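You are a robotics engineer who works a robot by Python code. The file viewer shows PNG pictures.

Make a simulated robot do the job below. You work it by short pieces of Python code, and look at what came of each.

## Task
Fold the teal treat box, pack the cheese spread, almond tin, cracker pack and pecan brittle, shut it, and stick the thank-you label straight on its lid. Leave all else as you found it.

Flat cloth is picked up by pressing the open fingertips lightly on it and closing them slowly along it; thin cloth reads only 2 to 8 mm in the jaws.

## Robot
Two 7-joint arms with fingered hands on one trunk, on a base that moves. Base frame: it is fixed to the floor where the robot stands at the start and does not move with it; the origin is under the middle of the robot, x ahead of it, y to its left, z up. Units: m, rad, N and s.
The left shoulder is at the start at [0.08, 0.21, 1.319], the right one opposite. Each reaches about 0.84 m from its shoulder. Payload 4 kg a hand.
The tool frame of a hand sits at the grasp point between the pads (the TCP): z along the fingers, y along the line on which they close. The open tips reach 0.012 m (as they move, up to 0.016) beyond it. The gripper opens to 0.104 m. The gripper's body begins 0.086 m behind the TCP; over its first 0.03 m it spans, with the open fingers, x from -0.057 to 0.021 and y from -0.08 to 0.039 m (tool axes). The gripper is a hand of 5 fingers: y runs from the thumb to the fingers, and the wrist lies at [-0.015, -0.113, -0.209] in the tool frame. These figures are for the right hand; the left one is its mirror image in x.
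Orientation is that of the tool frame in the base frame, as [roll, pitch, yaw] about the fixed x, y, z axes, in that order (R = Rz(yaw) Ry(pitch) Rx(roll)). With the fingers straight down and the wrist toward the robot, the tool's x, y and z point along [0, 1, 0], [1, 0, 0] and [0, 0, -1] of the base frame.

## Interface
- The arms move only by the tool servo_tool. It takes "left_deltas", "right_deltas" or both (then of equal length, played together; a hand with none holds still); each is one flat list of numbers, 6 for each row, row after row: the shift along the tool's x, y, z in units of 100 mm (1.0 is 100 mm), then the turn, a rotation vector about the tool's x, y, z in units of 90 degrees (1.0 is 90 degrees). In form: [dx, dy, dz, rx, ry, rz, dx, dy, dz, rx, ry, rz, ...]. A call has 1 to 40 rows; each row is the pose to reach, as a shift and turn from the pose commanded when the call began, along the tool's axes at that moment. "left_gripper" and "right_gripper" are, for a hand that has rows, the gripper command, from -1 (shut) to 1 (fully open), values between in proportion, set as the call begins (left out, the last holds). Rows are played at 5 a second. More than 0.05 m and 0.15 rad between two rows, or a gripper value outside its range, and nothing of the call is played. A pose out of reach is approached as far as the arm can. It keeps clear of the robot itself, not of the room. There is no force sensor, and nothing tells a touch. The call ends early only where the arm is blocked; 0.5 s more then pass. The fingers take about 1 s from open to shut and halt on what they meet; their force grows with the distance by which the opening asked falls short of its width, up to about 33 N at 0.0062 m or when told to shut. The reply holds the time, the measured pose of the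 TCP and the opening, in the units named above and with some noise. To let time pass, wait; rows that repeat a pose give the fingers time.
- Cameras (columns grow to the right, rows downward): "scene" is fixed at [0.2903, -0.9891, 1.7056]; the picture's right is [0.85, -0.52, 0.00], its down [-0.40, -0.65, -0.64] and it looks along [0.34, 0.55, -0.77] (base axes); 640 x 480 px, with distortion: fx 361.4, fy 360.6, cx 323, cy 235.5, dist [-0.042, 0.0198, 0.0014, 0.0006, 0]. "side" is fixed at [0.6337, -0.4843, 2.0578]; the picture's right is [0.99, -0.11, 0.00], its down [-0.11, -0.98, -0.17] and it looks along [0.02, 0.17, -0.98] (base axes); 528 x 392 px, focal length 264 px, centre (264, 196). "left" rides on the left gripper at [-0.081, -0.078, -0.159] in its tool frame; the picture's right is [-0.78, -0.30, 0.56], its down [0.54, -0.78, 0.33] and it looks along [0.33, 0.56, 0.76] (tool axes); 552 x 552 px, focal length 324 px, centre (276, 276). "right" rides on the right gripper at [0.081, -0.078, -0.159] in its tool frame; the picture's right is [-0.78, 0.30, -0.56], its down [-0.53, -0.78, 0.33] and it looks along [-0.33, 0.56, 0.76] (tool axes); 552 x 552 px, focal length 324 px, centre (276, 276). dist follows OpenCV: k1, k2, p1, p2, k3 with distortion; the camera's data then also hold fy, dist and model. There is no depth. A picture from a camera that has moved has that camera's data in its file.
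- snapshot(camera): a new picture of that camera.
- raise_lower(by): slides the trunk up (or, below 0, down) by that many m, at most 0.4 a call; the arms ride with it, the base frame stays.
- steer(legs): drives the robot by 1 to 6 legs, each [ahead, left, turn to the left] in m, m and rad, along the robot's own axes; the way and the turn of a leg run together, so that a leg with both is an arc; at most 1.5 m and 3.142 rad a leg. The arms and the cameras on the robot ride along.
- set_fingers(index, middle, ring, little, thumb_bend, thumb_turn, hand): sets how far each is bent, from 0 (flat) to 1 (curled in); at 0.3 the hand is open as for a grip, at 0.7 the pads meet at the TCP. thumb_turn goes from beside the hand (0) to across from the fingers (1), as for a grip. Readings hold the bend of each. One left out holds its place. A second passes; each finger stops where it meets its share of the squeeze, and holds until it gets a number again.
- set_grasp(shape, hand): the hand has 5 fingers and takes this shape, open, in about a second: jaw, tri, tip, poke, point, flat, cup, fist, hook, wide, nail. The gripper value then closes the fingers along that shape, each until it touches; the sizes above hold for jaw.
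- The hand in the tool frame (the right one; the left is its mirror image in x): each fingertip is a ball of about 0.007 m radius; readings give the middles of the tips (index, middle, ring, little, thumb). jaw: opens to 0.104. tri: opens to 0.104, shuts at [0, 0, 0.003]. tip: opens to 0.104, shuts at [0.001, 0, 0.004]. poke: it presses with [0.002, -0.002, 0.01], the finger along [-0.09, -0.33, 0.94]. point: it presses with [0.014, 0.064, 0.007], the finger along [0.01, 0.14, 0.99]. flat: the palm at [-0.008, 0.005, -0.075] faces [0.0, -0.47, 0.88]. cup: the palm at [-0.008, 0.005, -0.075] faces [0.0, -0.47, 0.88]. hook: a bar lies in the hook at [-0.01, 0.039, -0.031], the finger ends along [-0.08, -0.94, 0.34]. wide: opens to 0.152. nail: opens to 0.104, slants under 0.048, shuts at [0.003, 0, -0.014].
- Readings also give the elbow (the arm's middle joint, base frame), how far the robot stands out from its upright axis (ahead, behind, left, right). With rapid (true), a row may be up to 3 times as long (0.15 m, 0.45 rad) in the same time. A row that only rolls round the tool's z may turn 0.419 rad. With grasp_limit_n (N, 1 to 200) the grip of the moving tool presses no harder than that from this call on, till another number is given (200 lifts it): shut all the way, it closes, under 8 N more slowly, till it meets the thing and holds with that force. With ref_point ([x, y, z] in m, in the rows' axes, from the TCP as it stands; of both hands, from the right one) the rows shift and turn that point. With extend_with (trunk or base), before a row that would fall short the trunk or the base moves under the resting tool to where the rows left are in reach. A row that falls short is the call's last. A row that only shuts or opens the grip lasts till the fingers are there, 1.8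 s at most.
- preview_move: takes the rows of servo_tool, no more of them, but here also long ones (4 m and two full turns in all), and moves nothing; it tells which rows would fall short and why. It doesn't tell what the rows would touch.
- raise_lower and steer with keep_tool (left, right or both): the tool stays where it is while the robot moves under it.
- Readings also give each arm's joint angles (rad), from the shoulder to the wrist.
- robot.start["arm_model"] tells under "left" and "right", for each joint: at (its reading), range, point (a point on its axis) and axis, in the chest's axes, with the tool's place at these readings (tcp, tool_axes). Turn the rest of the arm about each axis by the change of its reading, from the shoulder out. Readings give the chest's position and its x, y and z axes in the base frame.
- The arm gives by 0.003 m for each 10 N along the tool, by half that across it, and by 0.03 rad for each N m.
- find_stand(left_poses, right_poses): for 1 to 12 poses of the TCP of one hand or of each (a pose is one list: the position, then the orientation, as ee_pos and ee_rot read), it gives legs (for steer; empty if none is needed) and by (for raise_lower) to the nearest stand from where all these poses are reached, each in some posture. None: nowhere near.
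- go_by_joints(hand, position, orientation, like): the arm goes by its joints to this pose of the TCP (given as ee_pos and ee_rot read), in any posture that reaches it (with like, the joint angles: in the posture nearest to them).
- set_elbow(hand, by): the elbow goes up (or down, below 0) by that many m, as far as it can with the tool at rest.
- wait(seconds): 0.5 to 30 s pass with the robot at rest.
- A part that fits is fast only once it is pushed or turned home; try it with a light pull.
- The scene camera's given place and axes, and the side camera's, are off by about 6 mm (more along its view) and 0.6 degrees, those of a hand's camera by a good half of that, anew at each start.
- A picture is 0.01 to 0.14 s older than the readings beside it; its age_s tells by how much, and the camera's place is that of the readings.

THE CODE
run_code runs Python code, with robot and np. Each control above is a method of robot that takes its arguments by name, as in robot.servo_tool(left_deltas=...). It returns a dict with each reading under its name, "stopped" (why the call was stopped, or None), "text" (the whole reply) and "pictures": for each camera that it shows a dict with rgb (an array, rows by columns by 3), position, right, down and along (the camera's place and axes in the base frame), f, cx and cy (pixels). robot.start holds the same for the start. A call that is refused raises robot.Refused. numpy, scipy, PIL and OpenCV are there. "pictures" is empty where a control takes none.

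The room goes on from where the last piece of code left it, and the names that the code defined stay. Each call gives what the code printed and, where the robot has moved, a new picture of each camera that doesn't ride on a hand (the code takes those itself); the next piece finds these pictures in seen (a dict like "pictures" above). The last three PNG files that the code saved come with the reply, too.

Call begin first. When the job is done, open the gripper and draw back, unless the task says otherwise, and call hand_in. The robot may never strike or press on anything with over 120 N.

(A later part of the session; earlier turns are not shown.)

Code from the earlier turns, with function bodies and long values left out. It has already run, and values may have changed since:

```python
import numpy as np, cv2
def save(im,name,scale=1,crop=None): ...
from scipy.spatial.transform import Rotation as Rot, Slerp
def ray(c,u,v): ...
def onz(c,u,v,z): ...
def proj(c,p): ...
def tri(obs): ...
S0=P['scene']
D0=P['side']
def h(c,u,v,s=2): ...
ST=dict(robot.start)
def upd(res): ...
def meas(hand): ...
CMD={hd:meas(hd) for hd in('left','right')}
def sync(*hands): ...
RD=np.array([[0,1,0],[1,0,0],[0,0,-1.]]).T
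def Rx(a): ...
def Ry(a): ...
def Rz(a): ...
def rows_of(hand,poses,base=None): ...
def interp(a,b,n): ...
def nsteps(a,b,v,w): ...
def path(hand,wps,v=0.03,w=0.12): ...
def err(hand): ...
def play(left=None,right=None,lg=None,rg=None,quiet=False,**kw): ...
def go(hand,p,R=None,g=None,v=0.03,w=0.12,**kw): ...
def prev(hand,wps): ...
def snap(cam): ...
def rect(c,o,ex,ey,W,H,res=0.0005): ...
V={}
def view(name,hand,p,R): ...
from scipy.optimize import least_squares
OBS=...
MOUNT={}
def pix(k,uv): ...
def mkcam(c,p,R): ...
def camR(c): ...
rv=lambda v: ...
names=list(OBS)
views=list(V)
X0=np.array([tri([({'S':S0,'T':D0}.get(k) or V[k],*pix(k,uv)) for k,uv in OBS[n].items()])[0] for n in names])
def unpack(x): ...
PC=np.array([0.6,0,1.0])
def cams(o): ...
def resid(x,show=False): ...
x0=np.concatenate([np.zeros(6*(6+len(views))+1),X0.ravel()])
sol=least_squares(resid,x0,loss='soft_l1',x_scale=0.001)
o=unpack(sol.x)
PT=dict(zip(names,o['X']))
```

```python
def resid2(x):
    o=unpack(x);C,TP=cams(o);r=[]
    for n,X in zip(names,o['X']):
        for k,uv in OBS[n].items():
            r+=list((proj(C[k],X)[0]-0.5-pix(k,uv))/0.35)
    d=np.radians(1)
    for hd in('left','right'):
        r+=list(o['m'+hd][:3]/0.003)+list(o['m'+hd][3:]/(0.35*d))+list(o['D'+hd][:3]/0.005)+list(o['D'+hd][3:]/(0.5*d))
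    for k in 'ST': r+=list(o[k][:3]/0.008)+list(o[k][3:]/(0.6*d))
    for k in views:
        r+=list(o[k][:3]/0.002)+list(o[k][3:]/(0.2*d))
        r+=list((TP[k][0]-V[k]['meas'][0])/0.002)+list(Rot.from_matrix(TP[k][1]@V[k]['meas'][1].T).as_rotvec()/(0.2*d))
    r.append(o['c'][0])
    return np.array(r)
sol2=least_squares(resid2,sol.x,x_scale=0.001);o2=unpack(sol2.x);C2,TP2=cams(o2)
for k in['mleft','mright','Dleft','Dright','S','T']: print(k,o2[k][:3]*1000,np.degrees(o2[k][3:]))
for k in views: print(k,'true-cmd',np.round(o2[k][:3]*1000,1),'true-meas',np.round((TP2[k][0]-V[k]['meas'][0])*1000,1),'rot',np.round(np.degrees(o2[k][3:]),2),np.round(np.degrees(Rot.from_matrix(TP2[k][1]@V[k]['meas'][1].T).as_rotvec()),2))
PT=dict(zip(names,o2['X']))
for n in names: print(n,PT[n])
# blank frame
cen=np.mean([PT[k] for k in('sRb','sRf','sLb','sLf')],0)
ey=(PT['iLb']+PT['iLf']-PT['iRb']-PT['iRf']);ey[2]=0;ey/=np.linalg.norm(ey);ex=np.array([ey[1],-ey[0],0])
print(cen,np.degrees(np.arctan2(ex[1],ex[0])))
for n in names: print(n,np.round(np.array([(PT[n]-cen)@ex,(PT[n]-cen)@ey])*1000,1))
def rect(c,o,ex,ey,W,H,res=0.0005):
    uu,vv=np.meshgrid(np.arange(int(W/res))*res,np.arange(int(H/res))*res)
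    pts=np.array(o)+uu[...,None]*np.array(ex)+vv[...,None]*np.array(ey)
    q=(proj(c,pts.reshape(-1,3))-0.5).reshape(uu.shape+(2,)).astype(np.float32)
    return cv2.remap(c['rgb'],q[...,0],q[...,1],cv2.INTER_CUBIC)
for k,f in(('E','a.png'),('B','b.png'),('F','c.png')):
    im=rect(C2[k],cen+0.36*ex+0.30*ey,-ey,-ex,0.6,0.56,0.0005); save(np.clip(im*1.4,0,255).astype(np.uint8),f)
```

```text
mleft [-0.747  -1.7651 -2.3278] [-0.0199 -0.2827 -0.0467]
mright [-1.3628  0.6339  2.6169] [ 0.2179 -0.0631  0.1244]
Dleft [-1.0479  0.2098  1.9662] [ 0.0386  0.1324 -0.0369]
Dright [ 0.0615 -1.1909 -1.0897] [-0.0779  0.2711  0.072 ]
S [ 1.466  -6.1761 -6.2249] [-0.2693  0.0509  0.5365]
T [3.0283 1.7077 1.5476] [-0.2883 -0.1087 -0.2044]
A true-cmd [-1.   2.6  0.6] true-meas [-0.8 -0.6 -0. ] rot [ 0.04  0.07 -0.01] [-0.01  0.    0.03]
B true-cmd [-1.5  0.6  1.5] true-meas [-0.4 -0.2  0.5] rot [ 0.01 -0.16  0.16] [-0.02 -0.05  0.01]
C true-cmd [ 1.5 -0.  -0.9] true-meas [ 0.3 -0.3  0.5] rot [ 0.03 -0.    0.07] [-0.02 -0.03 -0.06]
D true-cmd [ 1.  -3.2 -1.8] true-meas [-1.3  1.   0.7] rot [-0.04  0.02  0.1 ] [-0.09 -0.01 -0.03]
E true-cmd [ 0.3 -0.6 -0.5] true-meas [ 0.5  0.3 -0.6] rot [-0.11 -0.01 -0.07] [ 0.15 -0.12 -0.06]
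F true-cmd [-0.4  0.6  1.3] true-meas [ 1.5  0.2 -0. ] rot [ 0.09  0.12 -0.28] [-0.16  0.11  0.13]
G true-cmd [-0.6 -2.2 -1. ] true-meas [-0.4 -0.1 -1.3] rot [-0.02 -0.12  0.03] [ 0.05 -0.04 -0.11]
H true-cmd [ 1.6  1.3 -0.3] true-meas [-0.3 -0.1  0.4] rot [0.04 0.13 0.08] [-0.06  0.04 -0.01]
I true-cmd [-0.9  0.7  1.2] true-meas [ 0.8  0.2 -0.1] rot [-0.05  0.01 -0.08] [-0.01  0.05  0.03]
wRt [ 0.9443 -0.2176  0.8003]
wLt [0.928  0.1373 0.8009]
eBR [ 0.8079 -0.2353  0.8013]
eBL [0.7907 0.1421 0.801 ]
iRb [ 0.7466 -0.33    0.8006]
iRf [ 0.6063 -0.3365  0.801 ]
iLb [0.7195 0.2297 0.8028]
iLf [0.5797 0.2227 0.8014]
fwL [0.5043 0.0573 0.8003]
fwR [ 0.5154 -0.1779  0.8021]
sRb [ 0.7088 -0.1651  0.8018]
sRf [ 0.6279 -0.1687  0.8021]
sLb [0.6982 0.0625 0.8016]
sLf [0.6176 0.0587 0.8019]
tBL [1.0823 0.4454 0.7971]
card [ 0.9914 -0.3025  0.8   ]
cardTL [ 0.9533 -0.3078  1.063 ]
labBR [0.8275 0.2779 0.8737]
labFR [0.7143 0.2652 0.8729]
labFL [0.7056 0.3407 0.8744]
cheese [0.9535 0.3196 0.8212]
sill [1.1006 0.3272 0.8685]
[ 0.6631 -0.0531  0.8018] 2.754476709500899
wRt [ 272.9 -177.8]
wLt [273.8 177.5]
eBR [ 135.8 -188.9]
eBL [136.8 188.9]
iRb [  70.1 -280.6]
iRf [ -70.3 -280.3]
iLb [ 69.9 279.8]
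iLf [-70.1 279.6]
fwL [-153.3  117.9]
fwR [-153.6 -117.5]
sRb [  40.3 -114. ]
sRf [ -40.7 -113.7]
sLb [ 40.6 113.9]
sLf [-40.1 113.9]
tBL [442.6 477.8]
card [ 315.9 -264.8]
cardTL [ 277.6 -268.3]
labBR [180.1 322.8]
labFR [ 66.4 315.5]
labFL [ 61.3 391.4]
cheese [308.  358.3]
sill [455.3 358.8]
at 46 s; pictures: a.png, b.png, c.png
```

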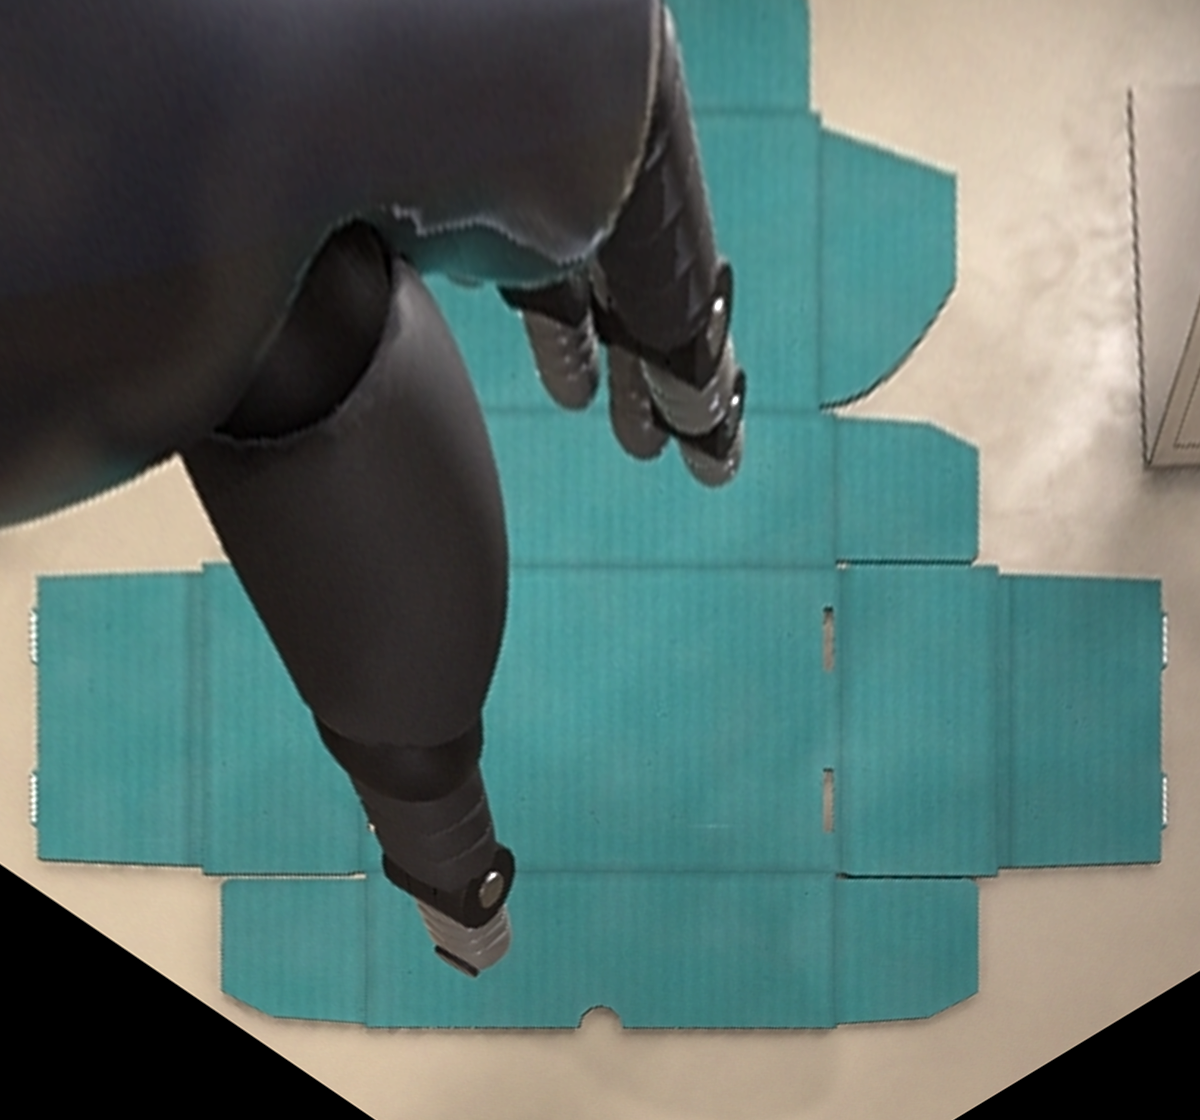

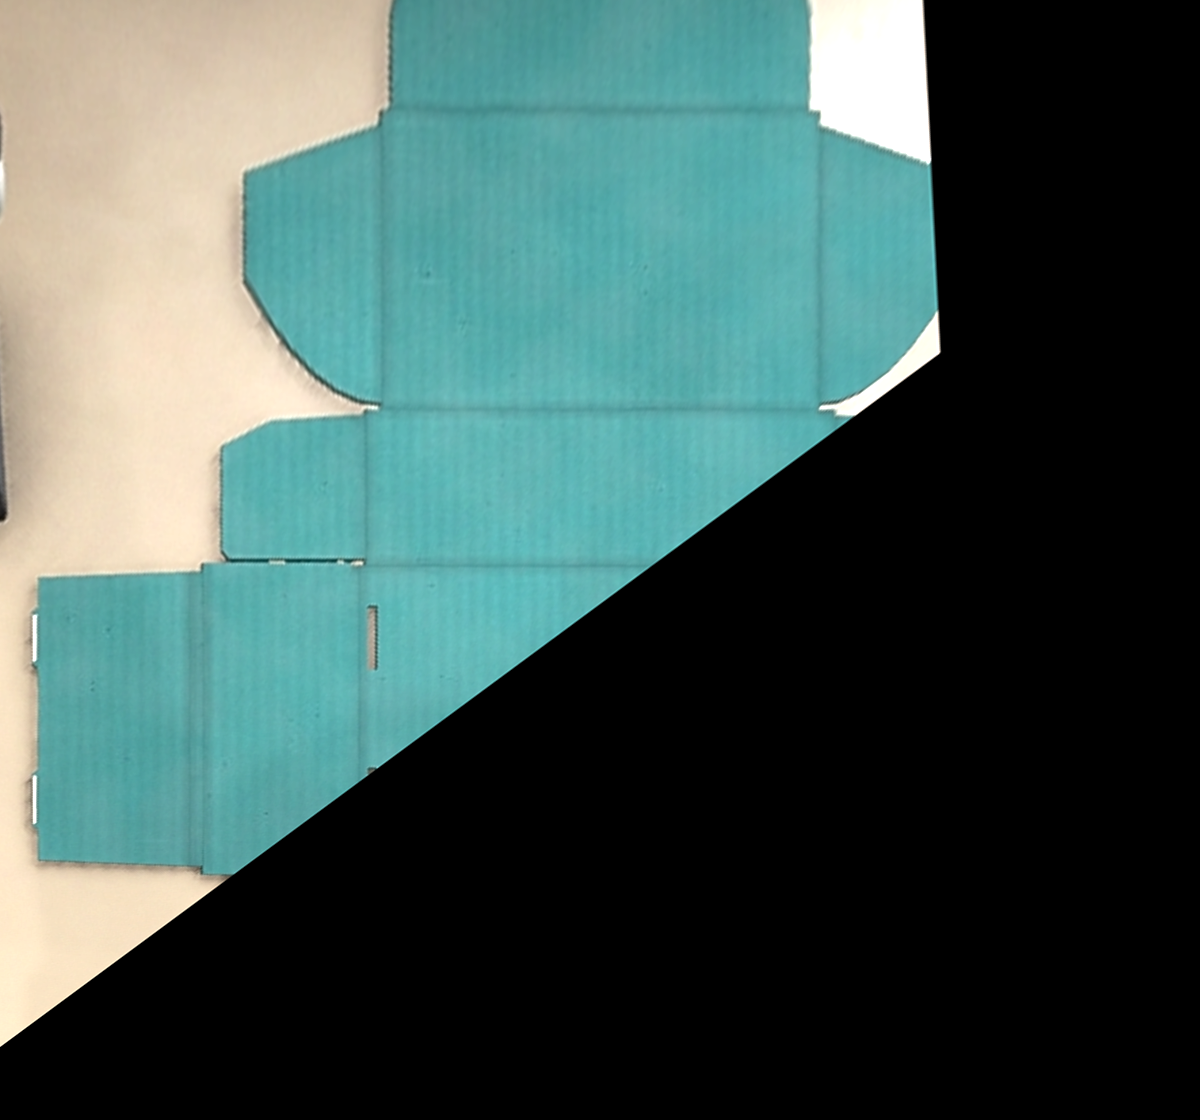

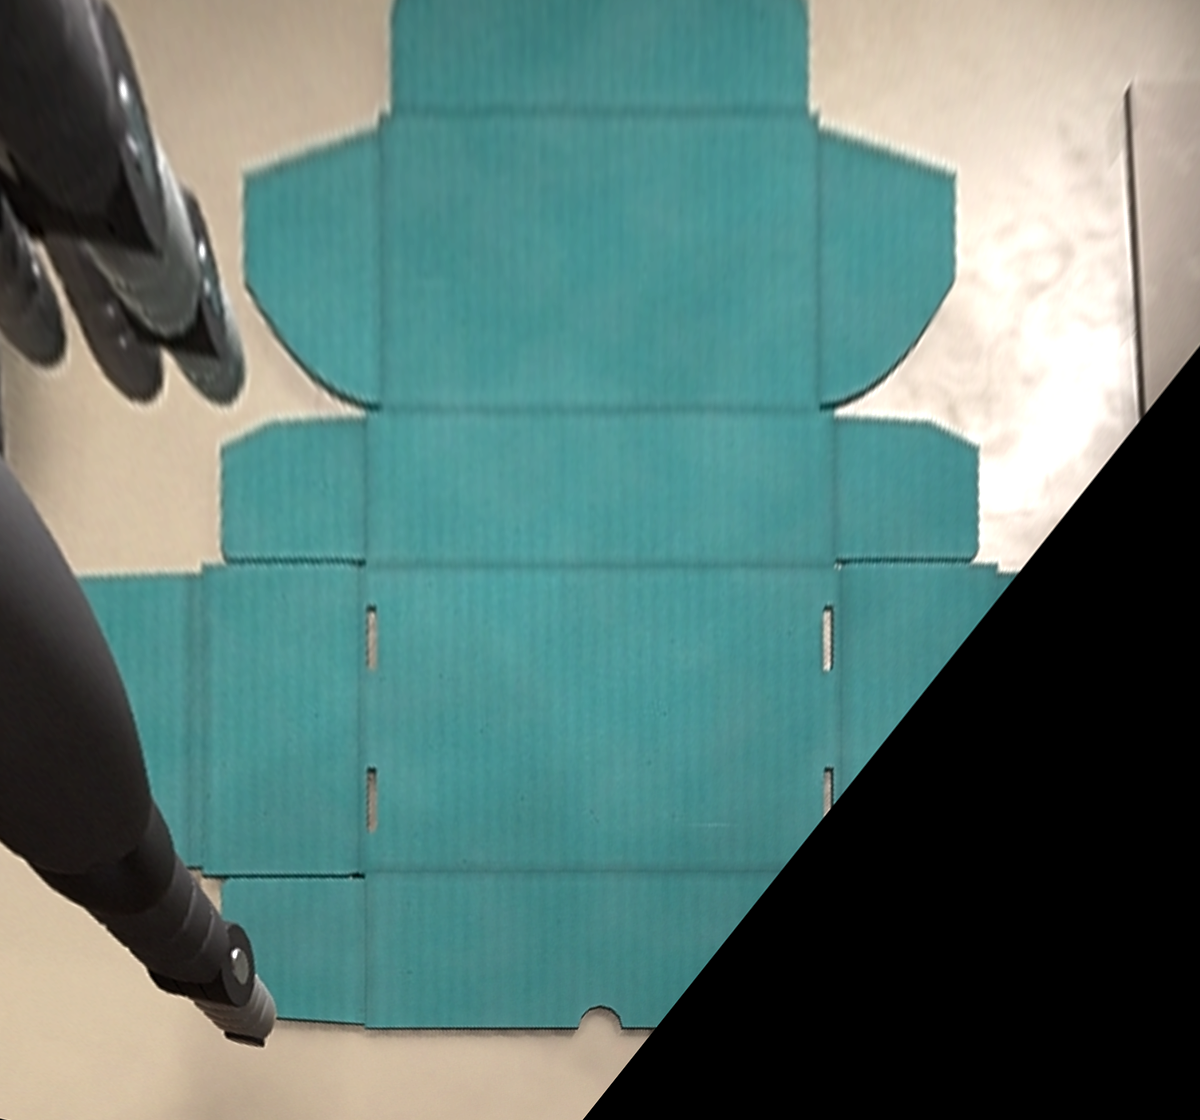

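```python
CAL=o2
def fixcam(c,name):
    if name in('left','right'):
        R=camR(c); t,Rm=MOUNT[name]; m=CAL['m'+name]; Rt=R@Rm.T
        return mkcam(c,c['position']+Rt@m[:3],Rt@rv(m[3:])@Rm)
    k={'scene':'S','side':'T'}[name]
    return mkcam(c,c['position']+CAL[k][:3],rv(CAL[k][3:])@camR(c))
def snap(cam):
    return fixcam(upd(robot.snapshot(camera=cam))['pictures'][cam],cam)
def grip(hand,g,n=1,**kw): return play(**{hand:[CMD[hand]]*n,hand[0]+'g':g},quiet=True,**kw)
def shape(hand,s): return upd(robot.set_grasp(shape=s,hand=hand))
go('right',[0.55,-0.15,1.05],RD)
shape('right','nail')
for g in (1,0.5,0,-0.1,-0.3,-0.5,-0.7,-0.9,-1):
    grip('right',g,3); print(g,ST['right_finger_gap'],ST['right_bend'],ST['right_fingertips'])
grip('right',-0.3,3)
c=snap('right');save(c,'r.png',2)
go('left',[0.62,0.10,1.0],Rz(-50)@Ry(-45)@RD)
c=snap('left');save(c,'l.png',2)
```

```text
right [ 0.5483 -0.1508  1.0514] err mm [-1.7 -0.8  1.4] deg [-0.1  0.3  0.4] gap 0.1038
1 0.1041 [0.3, 0.93, 0.95, 0.96, 0.3, 0.97] [[0.0001, 0.0576, 0.0025], [-0.0088, -0.004, -0.0473], [-0.0251, -0.0069, -0.0547], [-0.0379, -0.0077, -0.0629], [-0.0002, -0.0601, 0.0022]]
0.5 0.0786 [0.4, 0.93, 0.95, 0.96, 0.4, 0.99] [[0.0002, 0.046, 0.0038], [-0.0088, -0.004, -0.0473], [-0.0255, -0.0064, -0.0566], [-0.0363, -0.0082, -0.0613], [-0.0002, -0.0474, 0.0041]]
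0 0.0525 [0.57, 0.93, 0.95, 0.96, 0.38, 1.0] [[-0.0002, 0.0332, -0.0113], [-0.0088, -0.004, -0.0473], [-0.0255, -0.0072, -0.0555], [-0.0363, -0.0082, -0.0613], [0.0, -0.0348, -0.0117]]
-0.1 0.0445 [0.61, 0.93, 0.95, 0.96, 0.39, 1.0] [[0.0009, 0.0294, -0.0137], [-0.0087, -0.0038, -0.048], [-0.0255, -0.0072, -0.0555], [-0.0363, -0.0082, -0.0613], [0.0007, -0.0304, -0.014]]
-0.3 0.037 [0.67, 0.93, 0.95, 0.96, 0.47, 1.0] [[0.0021, 0.0255, -0.0137], [-0.0092, -0.0042, -0.0472], [-0.0255, -0.0072, -0.0555], [-0.0371, -0.0079, -0.0608], [0.0002, -0.0257, -0.0155]]
-0.5 0.0262 [0.71, 0.93, 0.95, 0.96, 0.5, 1.0] [[0.0026, 0.021, -0.0143], [-0.0092, -0.0042, -0.0472], [-0.0255, -0.0072, -0.0555], [-0.0353, -0.0083, -0.062], [0.0016, -0.0213, -0.015]]
-0.7 0.0159 [0.73, 0.93, 0.95, 0.96, 0.5, 1.0] [[0.0026, 0.0152, -0.0141], [-0.0092, -0.0042, -0.0472], [-0.0255, -0.0072, -0.0555], [-0.0353, -0.0083, -0.062], [0.0015, -0.0149, -0.015]]
-0.9 0.0043 [0.74, 0.93, 0.95, 0.96, 0.5, 1.0] [[0.0049, 0.01, -0.0138], [-0.0092, -0.0042, -0.0472], [-0.0252, -0.0074, -0.0556], [-0.0353, -0.0083, -0.062], [0.0031, -0.0102, -0.0158]]
-1 0.0001 [0.76, 0.97, 0.99, 1.0, 0.98, 1.0] [[0.0044, 0.0043, -0.0145], [-0.0079, -0.0042, -0.0541], [-0.0252, -0.0074, -0.062], [-0.0364, -0.0086, -0.0667], [0.0019, -0.0035, -0.0156]]
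left [0.62   0.1019 1.0008] err mm [0.  1.9 0.8] deg [-0.1  0.  -0. ] gap 0.1036
at 64 s; pictures: scene, side, r.png, l.png
```

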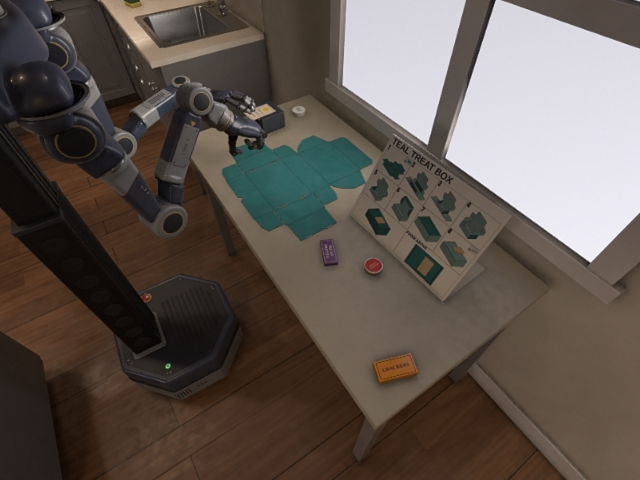

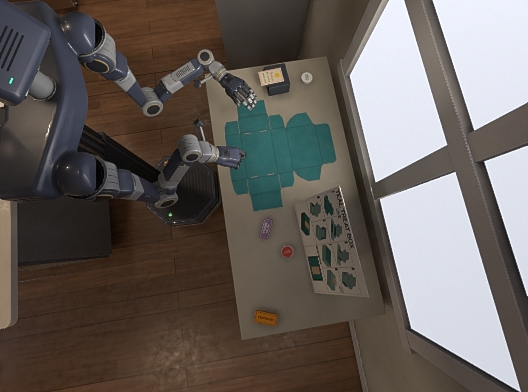

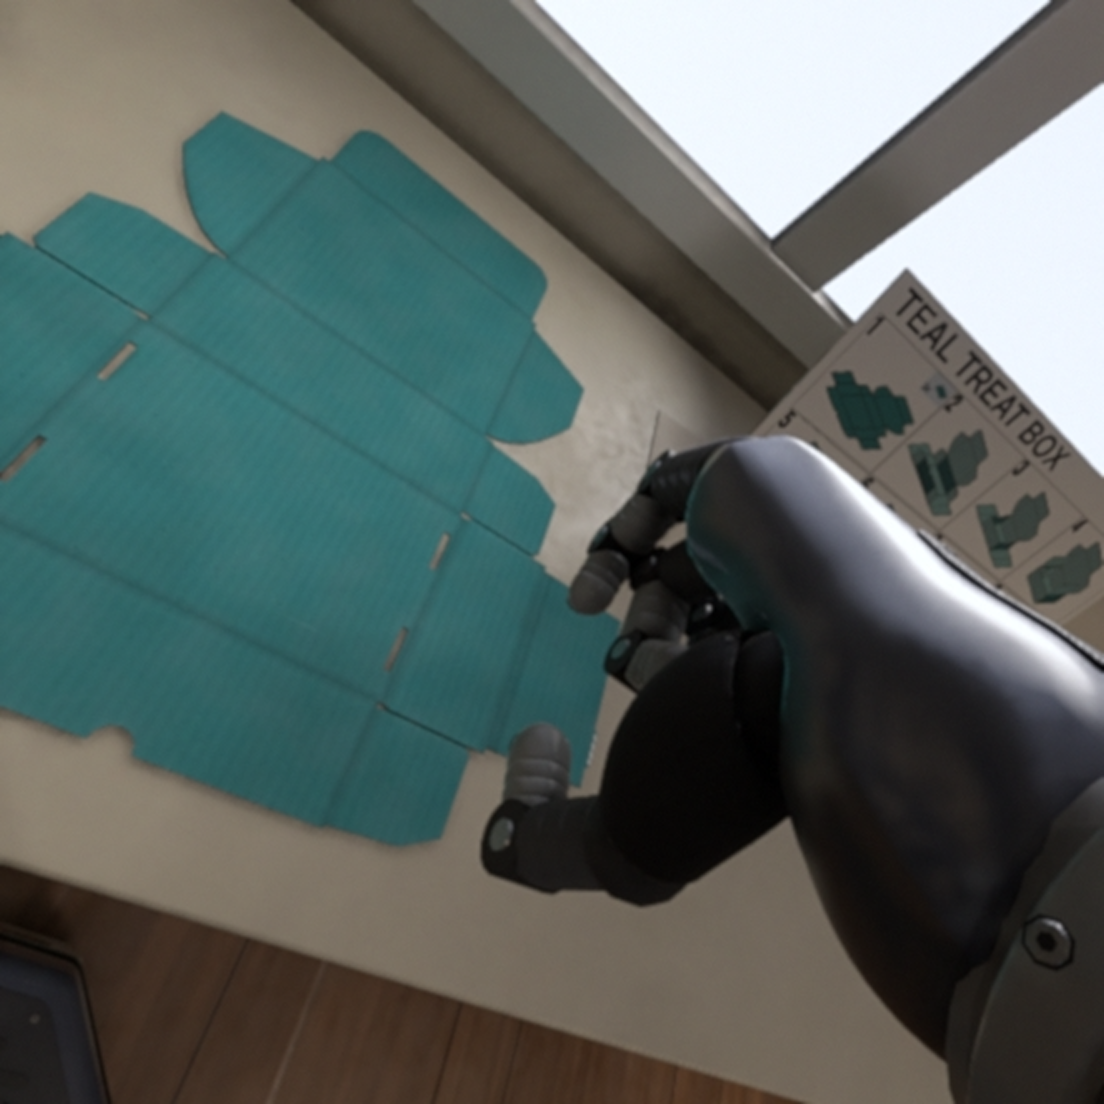

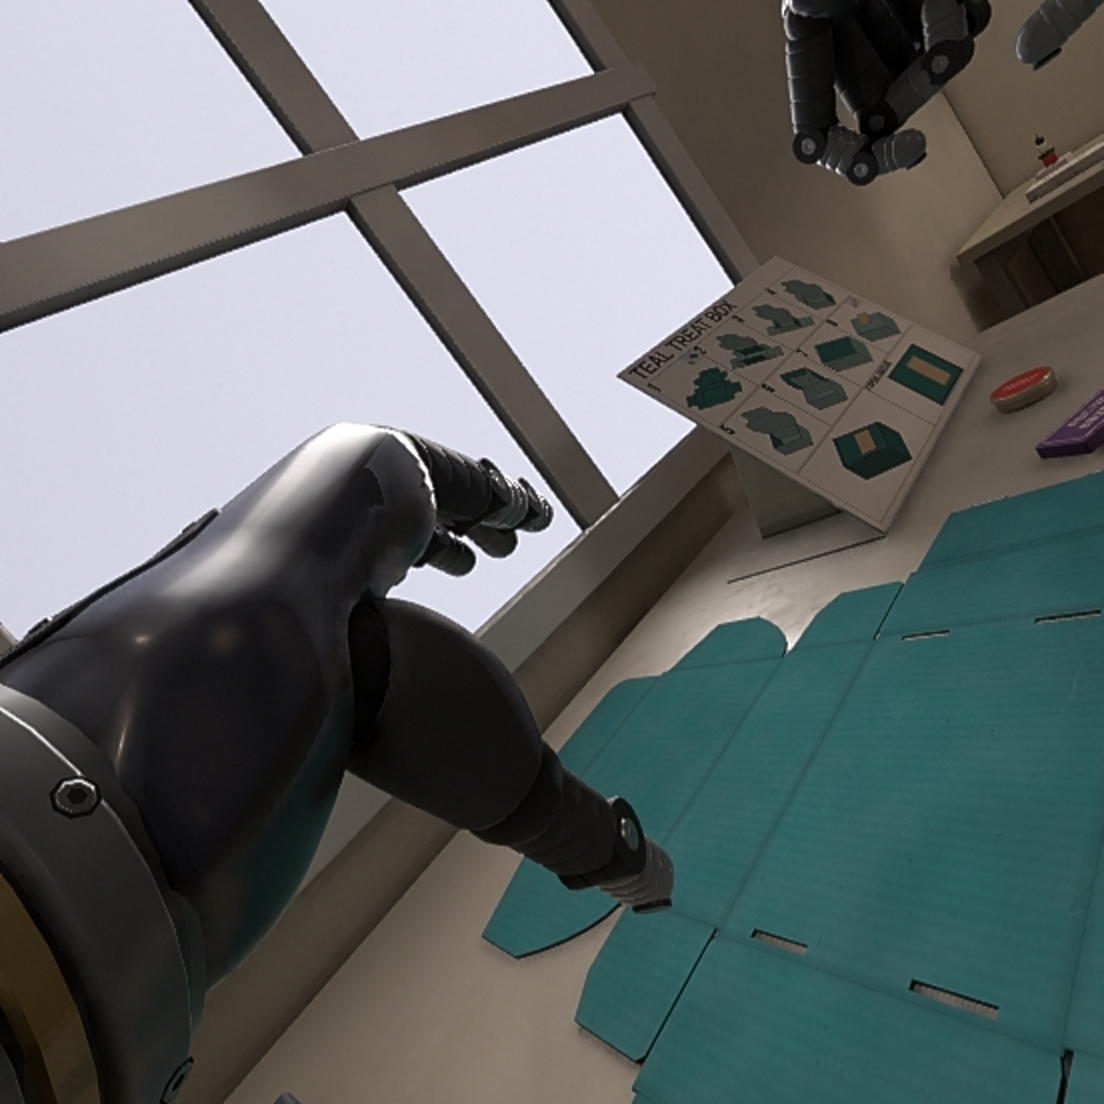

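```python
o_,d_=ray(c,410,250);print(o_,d_,o_+0.22*d_)
go('right',[0.57,-0.12,0.975],RD)
c=snap('left');save(c,'a.png',2)
```

```text
[0.4476 0.1776 1.0585] [ 0.5872 -0.7501 -0.3042] [0.5768 0.0126 0.9916]
right [ 0.5673 -0.12    0.9732] err mm [-2.7  0.  -1.8] deg [-0.1  0.3  0.4] gap 0.0358
at 65 s; pictures: scene, side, a.png
```

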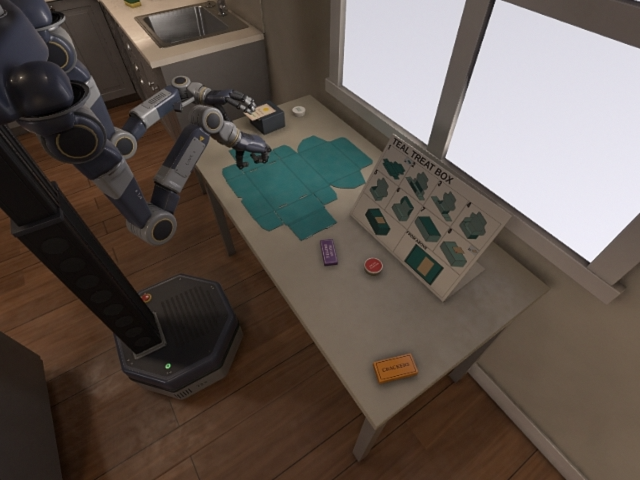

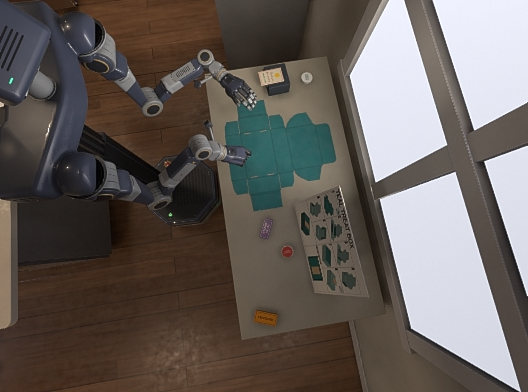

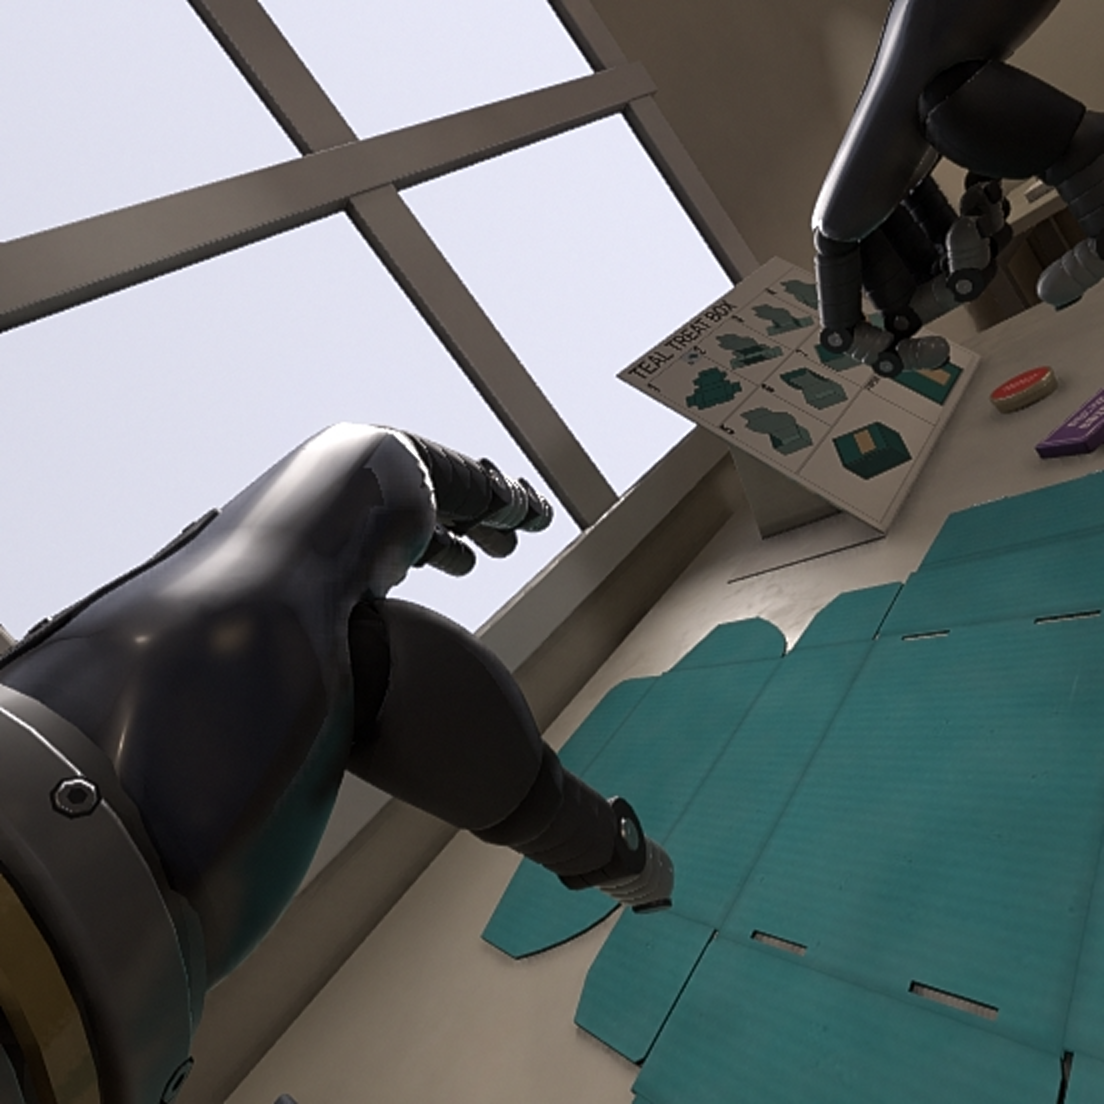

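```python
go('right',[0.59,-0.04,0.93],RD)
def prof(x=0.0):
    c=snap('left');p,R=meas('right')
    im=rect(c,p+R@np.array([x,0.10,-0.13]),-R[:,1],R[:,2],0.2,0.16,0.0003)
    im=np.clip(255*(im/255.)**0.6,0,255).astype(np.uint8).copy()
    for yy in np.arange(-0.1,0.101,0.02): cv2.line(im,(int((0.10-yy)/0.0003),0),(int((0.10-yy)/0.0003),8 if abs(yy)>1e-6 else 600),(255,0,0),1)
    for zz in np.arange(-0.12,0.03,0.02): cv2.line(im,(0,int((zz+0.13)/0.0003)),(8 if abs(zz)>1e-6 else 700,int((zz+0.13)/0.0003)),(255,0,0),1)
    for t in np.array(ST['right_fingertips'])[[0,4]]: cv2.circle(im,(int((0.10-t[1])/0.0003),int((t[2]+0.13)/0.0003)),int(0.007/0.0003),(0,255,0),1)
    return im
ims=[prof()]
grip('right',1,5);ims.append(prof())
shape('right','point');print(ST['right_fingertips'],ST['right_bend']);ims.append(prof(0.01))
shape('right','poke');print(ST['right_fingertips'],ST['right_bend']);ims.append(prof())
save(np.vstack([np.hstack(ims[:2]),np.hstack(ims[2:])]),'a.png')
ims=[]
shape('right','flat');print(ST['right_fingertips'],ST['right_bend']);ims.append(prof())
shape('right','wide');print(ST['right_fingertips'],ST['right_bend']);ims.append(prof())
shape('right','jaw');grip('right',-1,6);print(ST['right_fingertips'],ST['right_bend']);ims.append(prof())
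shape('right','tip');grip('right',-1,6);print(ST['right_fingertips'],ST['right_bend']);ims.append(prof())
save(np.vstack([np.hstack(ims[:2]),np.hstack(ims[2:])]),'b.png')
```

```text
right [ 0.5898 -0.0404  0.9324] err mm [-0.2 -0.4  2.4] deg [-0.1  0.1  0.4] gap 0.0358
[[0.0133, 0.0654, -0.0006], [-0.0103, -0.0064, -0.0522], [-0.0248, -0.0098, -0.0568], [-0.0375, -0.0117, -0.0609], [0.0183, 0.0331, -0.0266]] [0.27, 0.97, 0.97, 0.96, 1.0, 0.59]
[[0.0017, 0.0048, 0.0049], [-0.0091, -0.0027, -0.0444], [-0.0257, -0.007, -0.0488], [-0.0372, -0.0081, -0.0565], [0.0121, -0.0004, -0.0386]] [0.67, 0.91, 0.92, 0.92, 1.0, 0.92]
[[0.0117, 0.096, -0.0233], [-0.011, 0.1037, -0.016], [-0.0324, 0.088, -0.0166], [-0.0558, 0.0669, -0.0286], [0.0432, 0.0549, -0.0469]] [0.01, 0.03, 0.09, 0.14, 0.34, 0.13]
[[0.0068, 0.0834, -0.0137], [-0.0105, 0.086, -0.0134], [-0.0282, 0.0838, -0.017], [-0.0464, 0.0766, -0.0359], [0.01, -0.0762, -0.0091]] [0.14, 0.14, 0.12, 0.0, 0.04, 0.81]
[[0.007, 0.0036, 0.0043], [-0.0096, 0.0008, 0.0026], [-0.0277, 0.0037, -0.0005], [-0.043, 0.0545, -0.0181], [0.0002, 0.0003, 0.0006]] [0.7, 0.72, 0.71, 0.33, 0.74, 1.0]
[[0.0048, -0.0126, -0.0036], [-0.0092, -0.0033, -0.0504], [-0.0253, -0.0068, -0.0582], [-0.0351, -0.0084, -0.065], [-0.0059, 0.008, -0.0027]] [0.76, 0.95, 0.97, 0.98, 0.72, 1.0]
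at 92 s; pictures: scene, side, a.png, b.png
```

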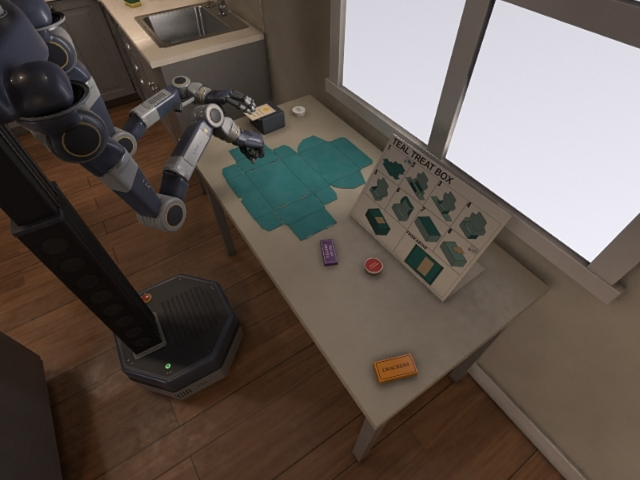

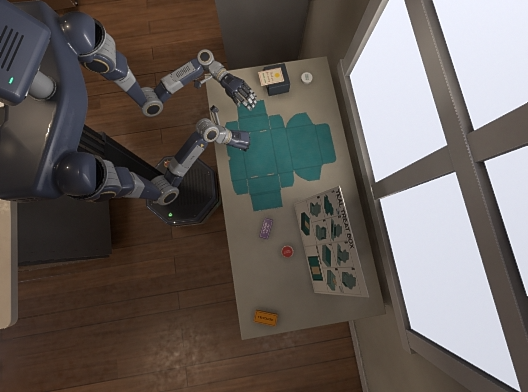

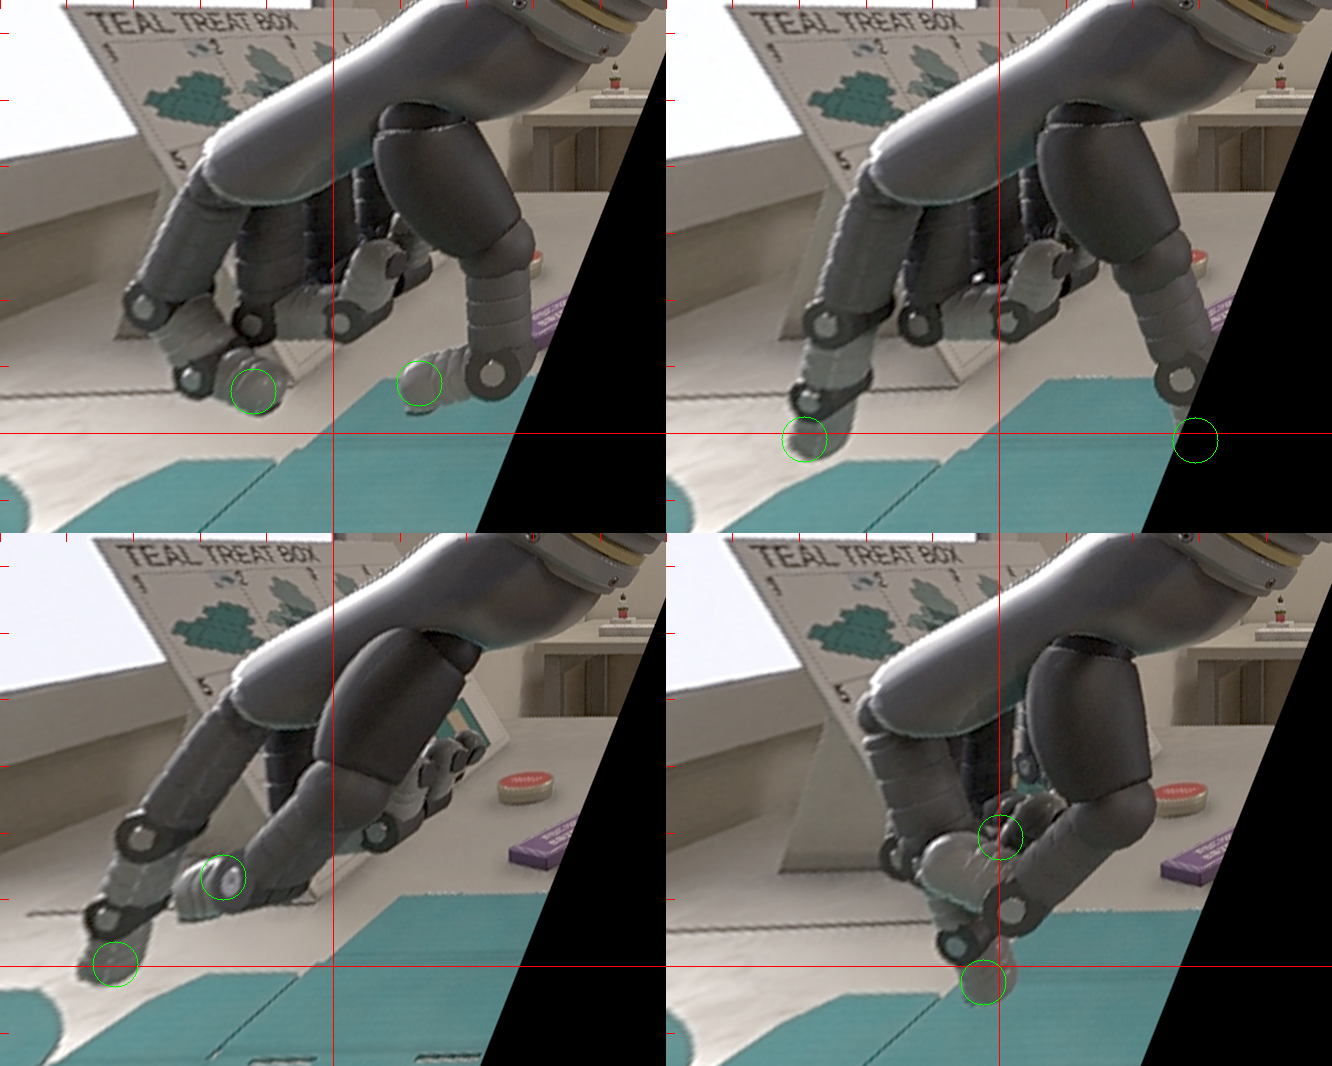

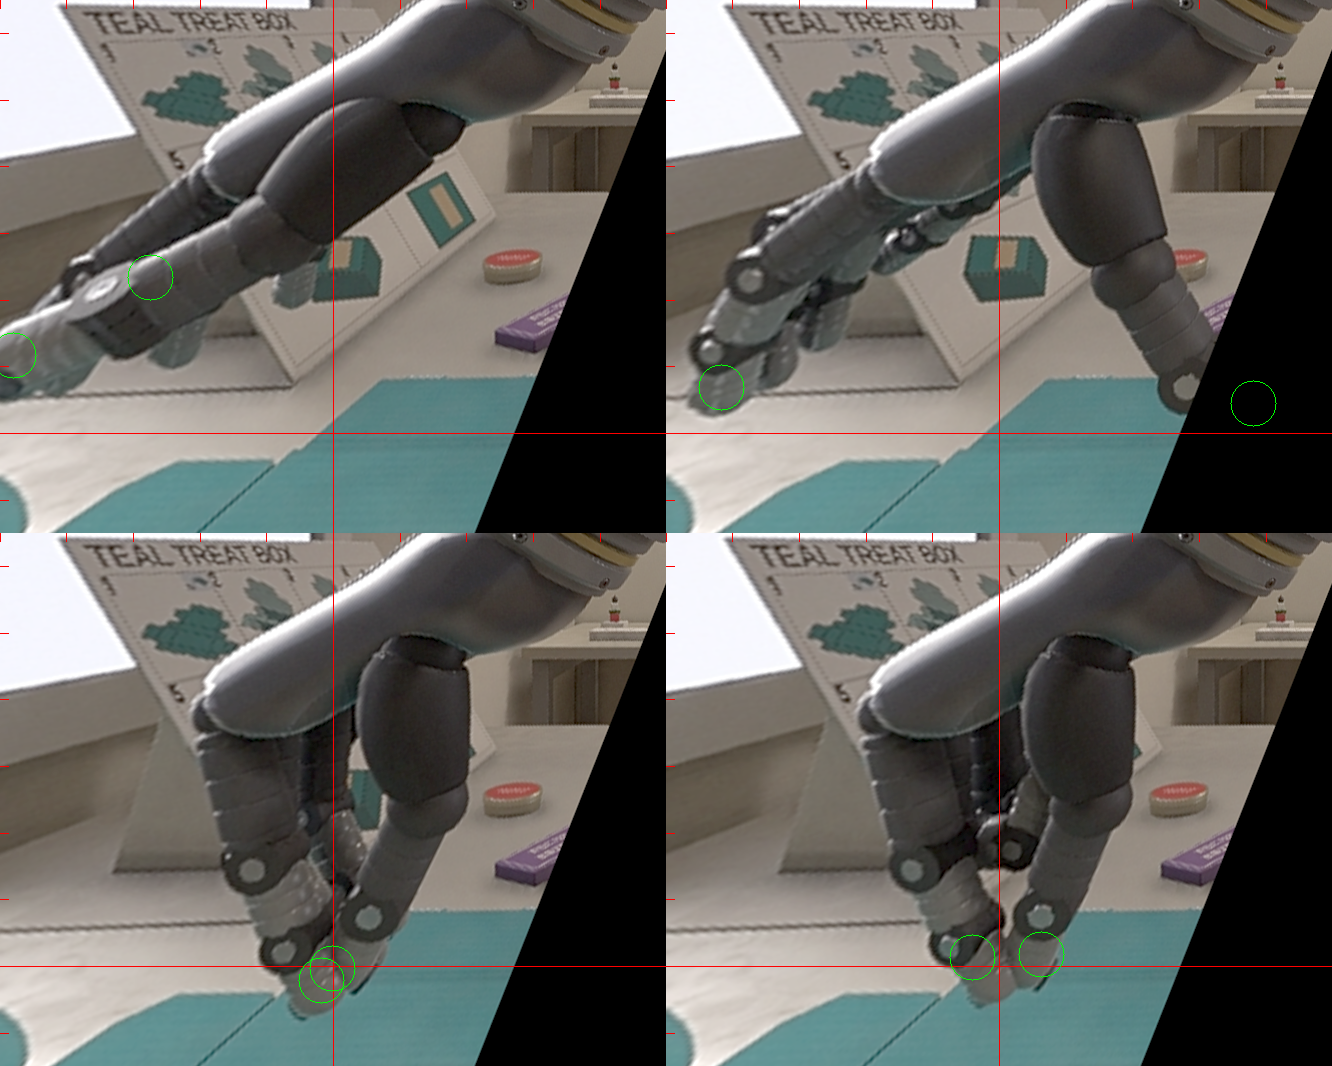

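```python
ZT=0.7995
BX=dict(c=np.array([0.6631,-0.0531]),a=2.75)
def B(u,v,w=0.):
    R=Rz(BX['a']);return np.array([*BX['c'],ZT])+R@np.array([u,v,w])/1000.
def toB(p): return Rz(BX['a']).T@(np.array(p)-np.array([*BX['c'],ZT]))*1000
def RB(R): return Rz(BX['a'])@R
def tips(hand):
    p,R=meas(hand);return p+np.array(ST[hand+'_fingertips'])@R.T
def tipsB(hand): return np.round(np.array([toB(t) for t in tips(hand)]),1)
go('left',[0.62,0.16,1.02],Rz(-60)@RD)
shape('right','nail');grip('right',-0.2,6);print(ST['right_fingertips'])
TH=np.array(ST['right_fingertips'][4])
Rr=RB(Ry(-8)@RD)
def gotip(hand,off,p,R=None,**kw):
    R=CMD[hand][1] if R is None else R
    return go(hand,np.array(p)-R@off,R,**kw)
gotip('right',TH,B(-175,-35,40),Rr)
for w in (20,16,14,13,12,11,10,9,8,7,6,5):
    gotip('right',TH,B(-175,-35,w),Rr,quiet=True); print(w,tipsB('right')[4],np.round(err('right')[0]*1000,1),np.round(err('right')[1],2),ST['right_fingertips'][4])
c=snap('right');save(c,'r.png',2)
```

```text
left [0.6196 0.1612 1.0208] err mm [-0.4  1.2  0.8] deg [-0.1 -0.1  0. ] gap 0.1036
[[0.0013, 0.0286, -0.0139], [-0.0083, -0.0045, -0.0479], [-0.0245, -0.0062, -0.0555], [-0.0362, -0.0087, -0.0623], [0.0009, -0.0287, -0.0143]]
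right [ 0.5193 -0.0998  0.8304] err mm [-1.1 -3.9  1.1] deg [0.1 0.2 0. ] gap 0.0423
20 [-176.8  -36.8   20. ] [-1.8 -1.9 -0.1] [ 0.1   0.24 -0.05] [0.0009, -0.0287, -0.0143]
16 [-175.7  -37.1   15.9] [-0.6 -2.1 -0.2] [0.05 0.23 0.01] [0.0009, -0.0287, -0.0143]
14 [-176.5  -36.3   12.5] [-1.5 -1.3 -1.6] [0.1  0.24 0.01] [0.0009, -0.0287, -0.0143]
13 [-176.2  -35.9   12.1] [-1.2 -0.9 -1. ] [0.1  0.24 0.01] [0.0009, -0.0287, -0.0143]
12 [-176.5  -35.8   11.6] [-1.5 -0.9 -0.5] [ 0.1   0.24 -0.05] [0.0009, -0.0287, -0.0143]
11 [-177.   -37.2   10.2] [-1.9 -2.3 -0.9] [0.1  0.24 0.01] [0.0009, -0.0287, -0.0143]
10 [-177.   -36.4    9.9] [-2.  -1.5 -0.2] [ 0.1   0.24 -0.05] [0.0009, -0.0287, -0.0143]
9 [-178.1  -35.8    8.6] [-3.1 -0.9 -0.5] [0.1  0.24 0.01] [0.0009, -0.0287, -0.0143]
8 [-176.3  -35.9    8.8] [-1.3 -0.9  0.7] [0.1  0.24 0.01] [0.0009, -0.0287, -0.0143]
7 [-176.6  -36.     8.5] [-1.6 -1.   1.4] [0.1  0.24 0.01] [0.0009, -0.0287, -0.0143]
6 [-177.2  -34.8    9.3] [-1.7 -1.3  2.3] [0.1  0.35 0.01] [0.0023, -0.0291, -0.0152]
5 [-177.   -34.5    8.4] [-2.4  0.1  2.5] [0.1  0.35 0.01] [0.0012, -0.0283, -0.015]
at 105 s; pictures: scene, side, r.png
```

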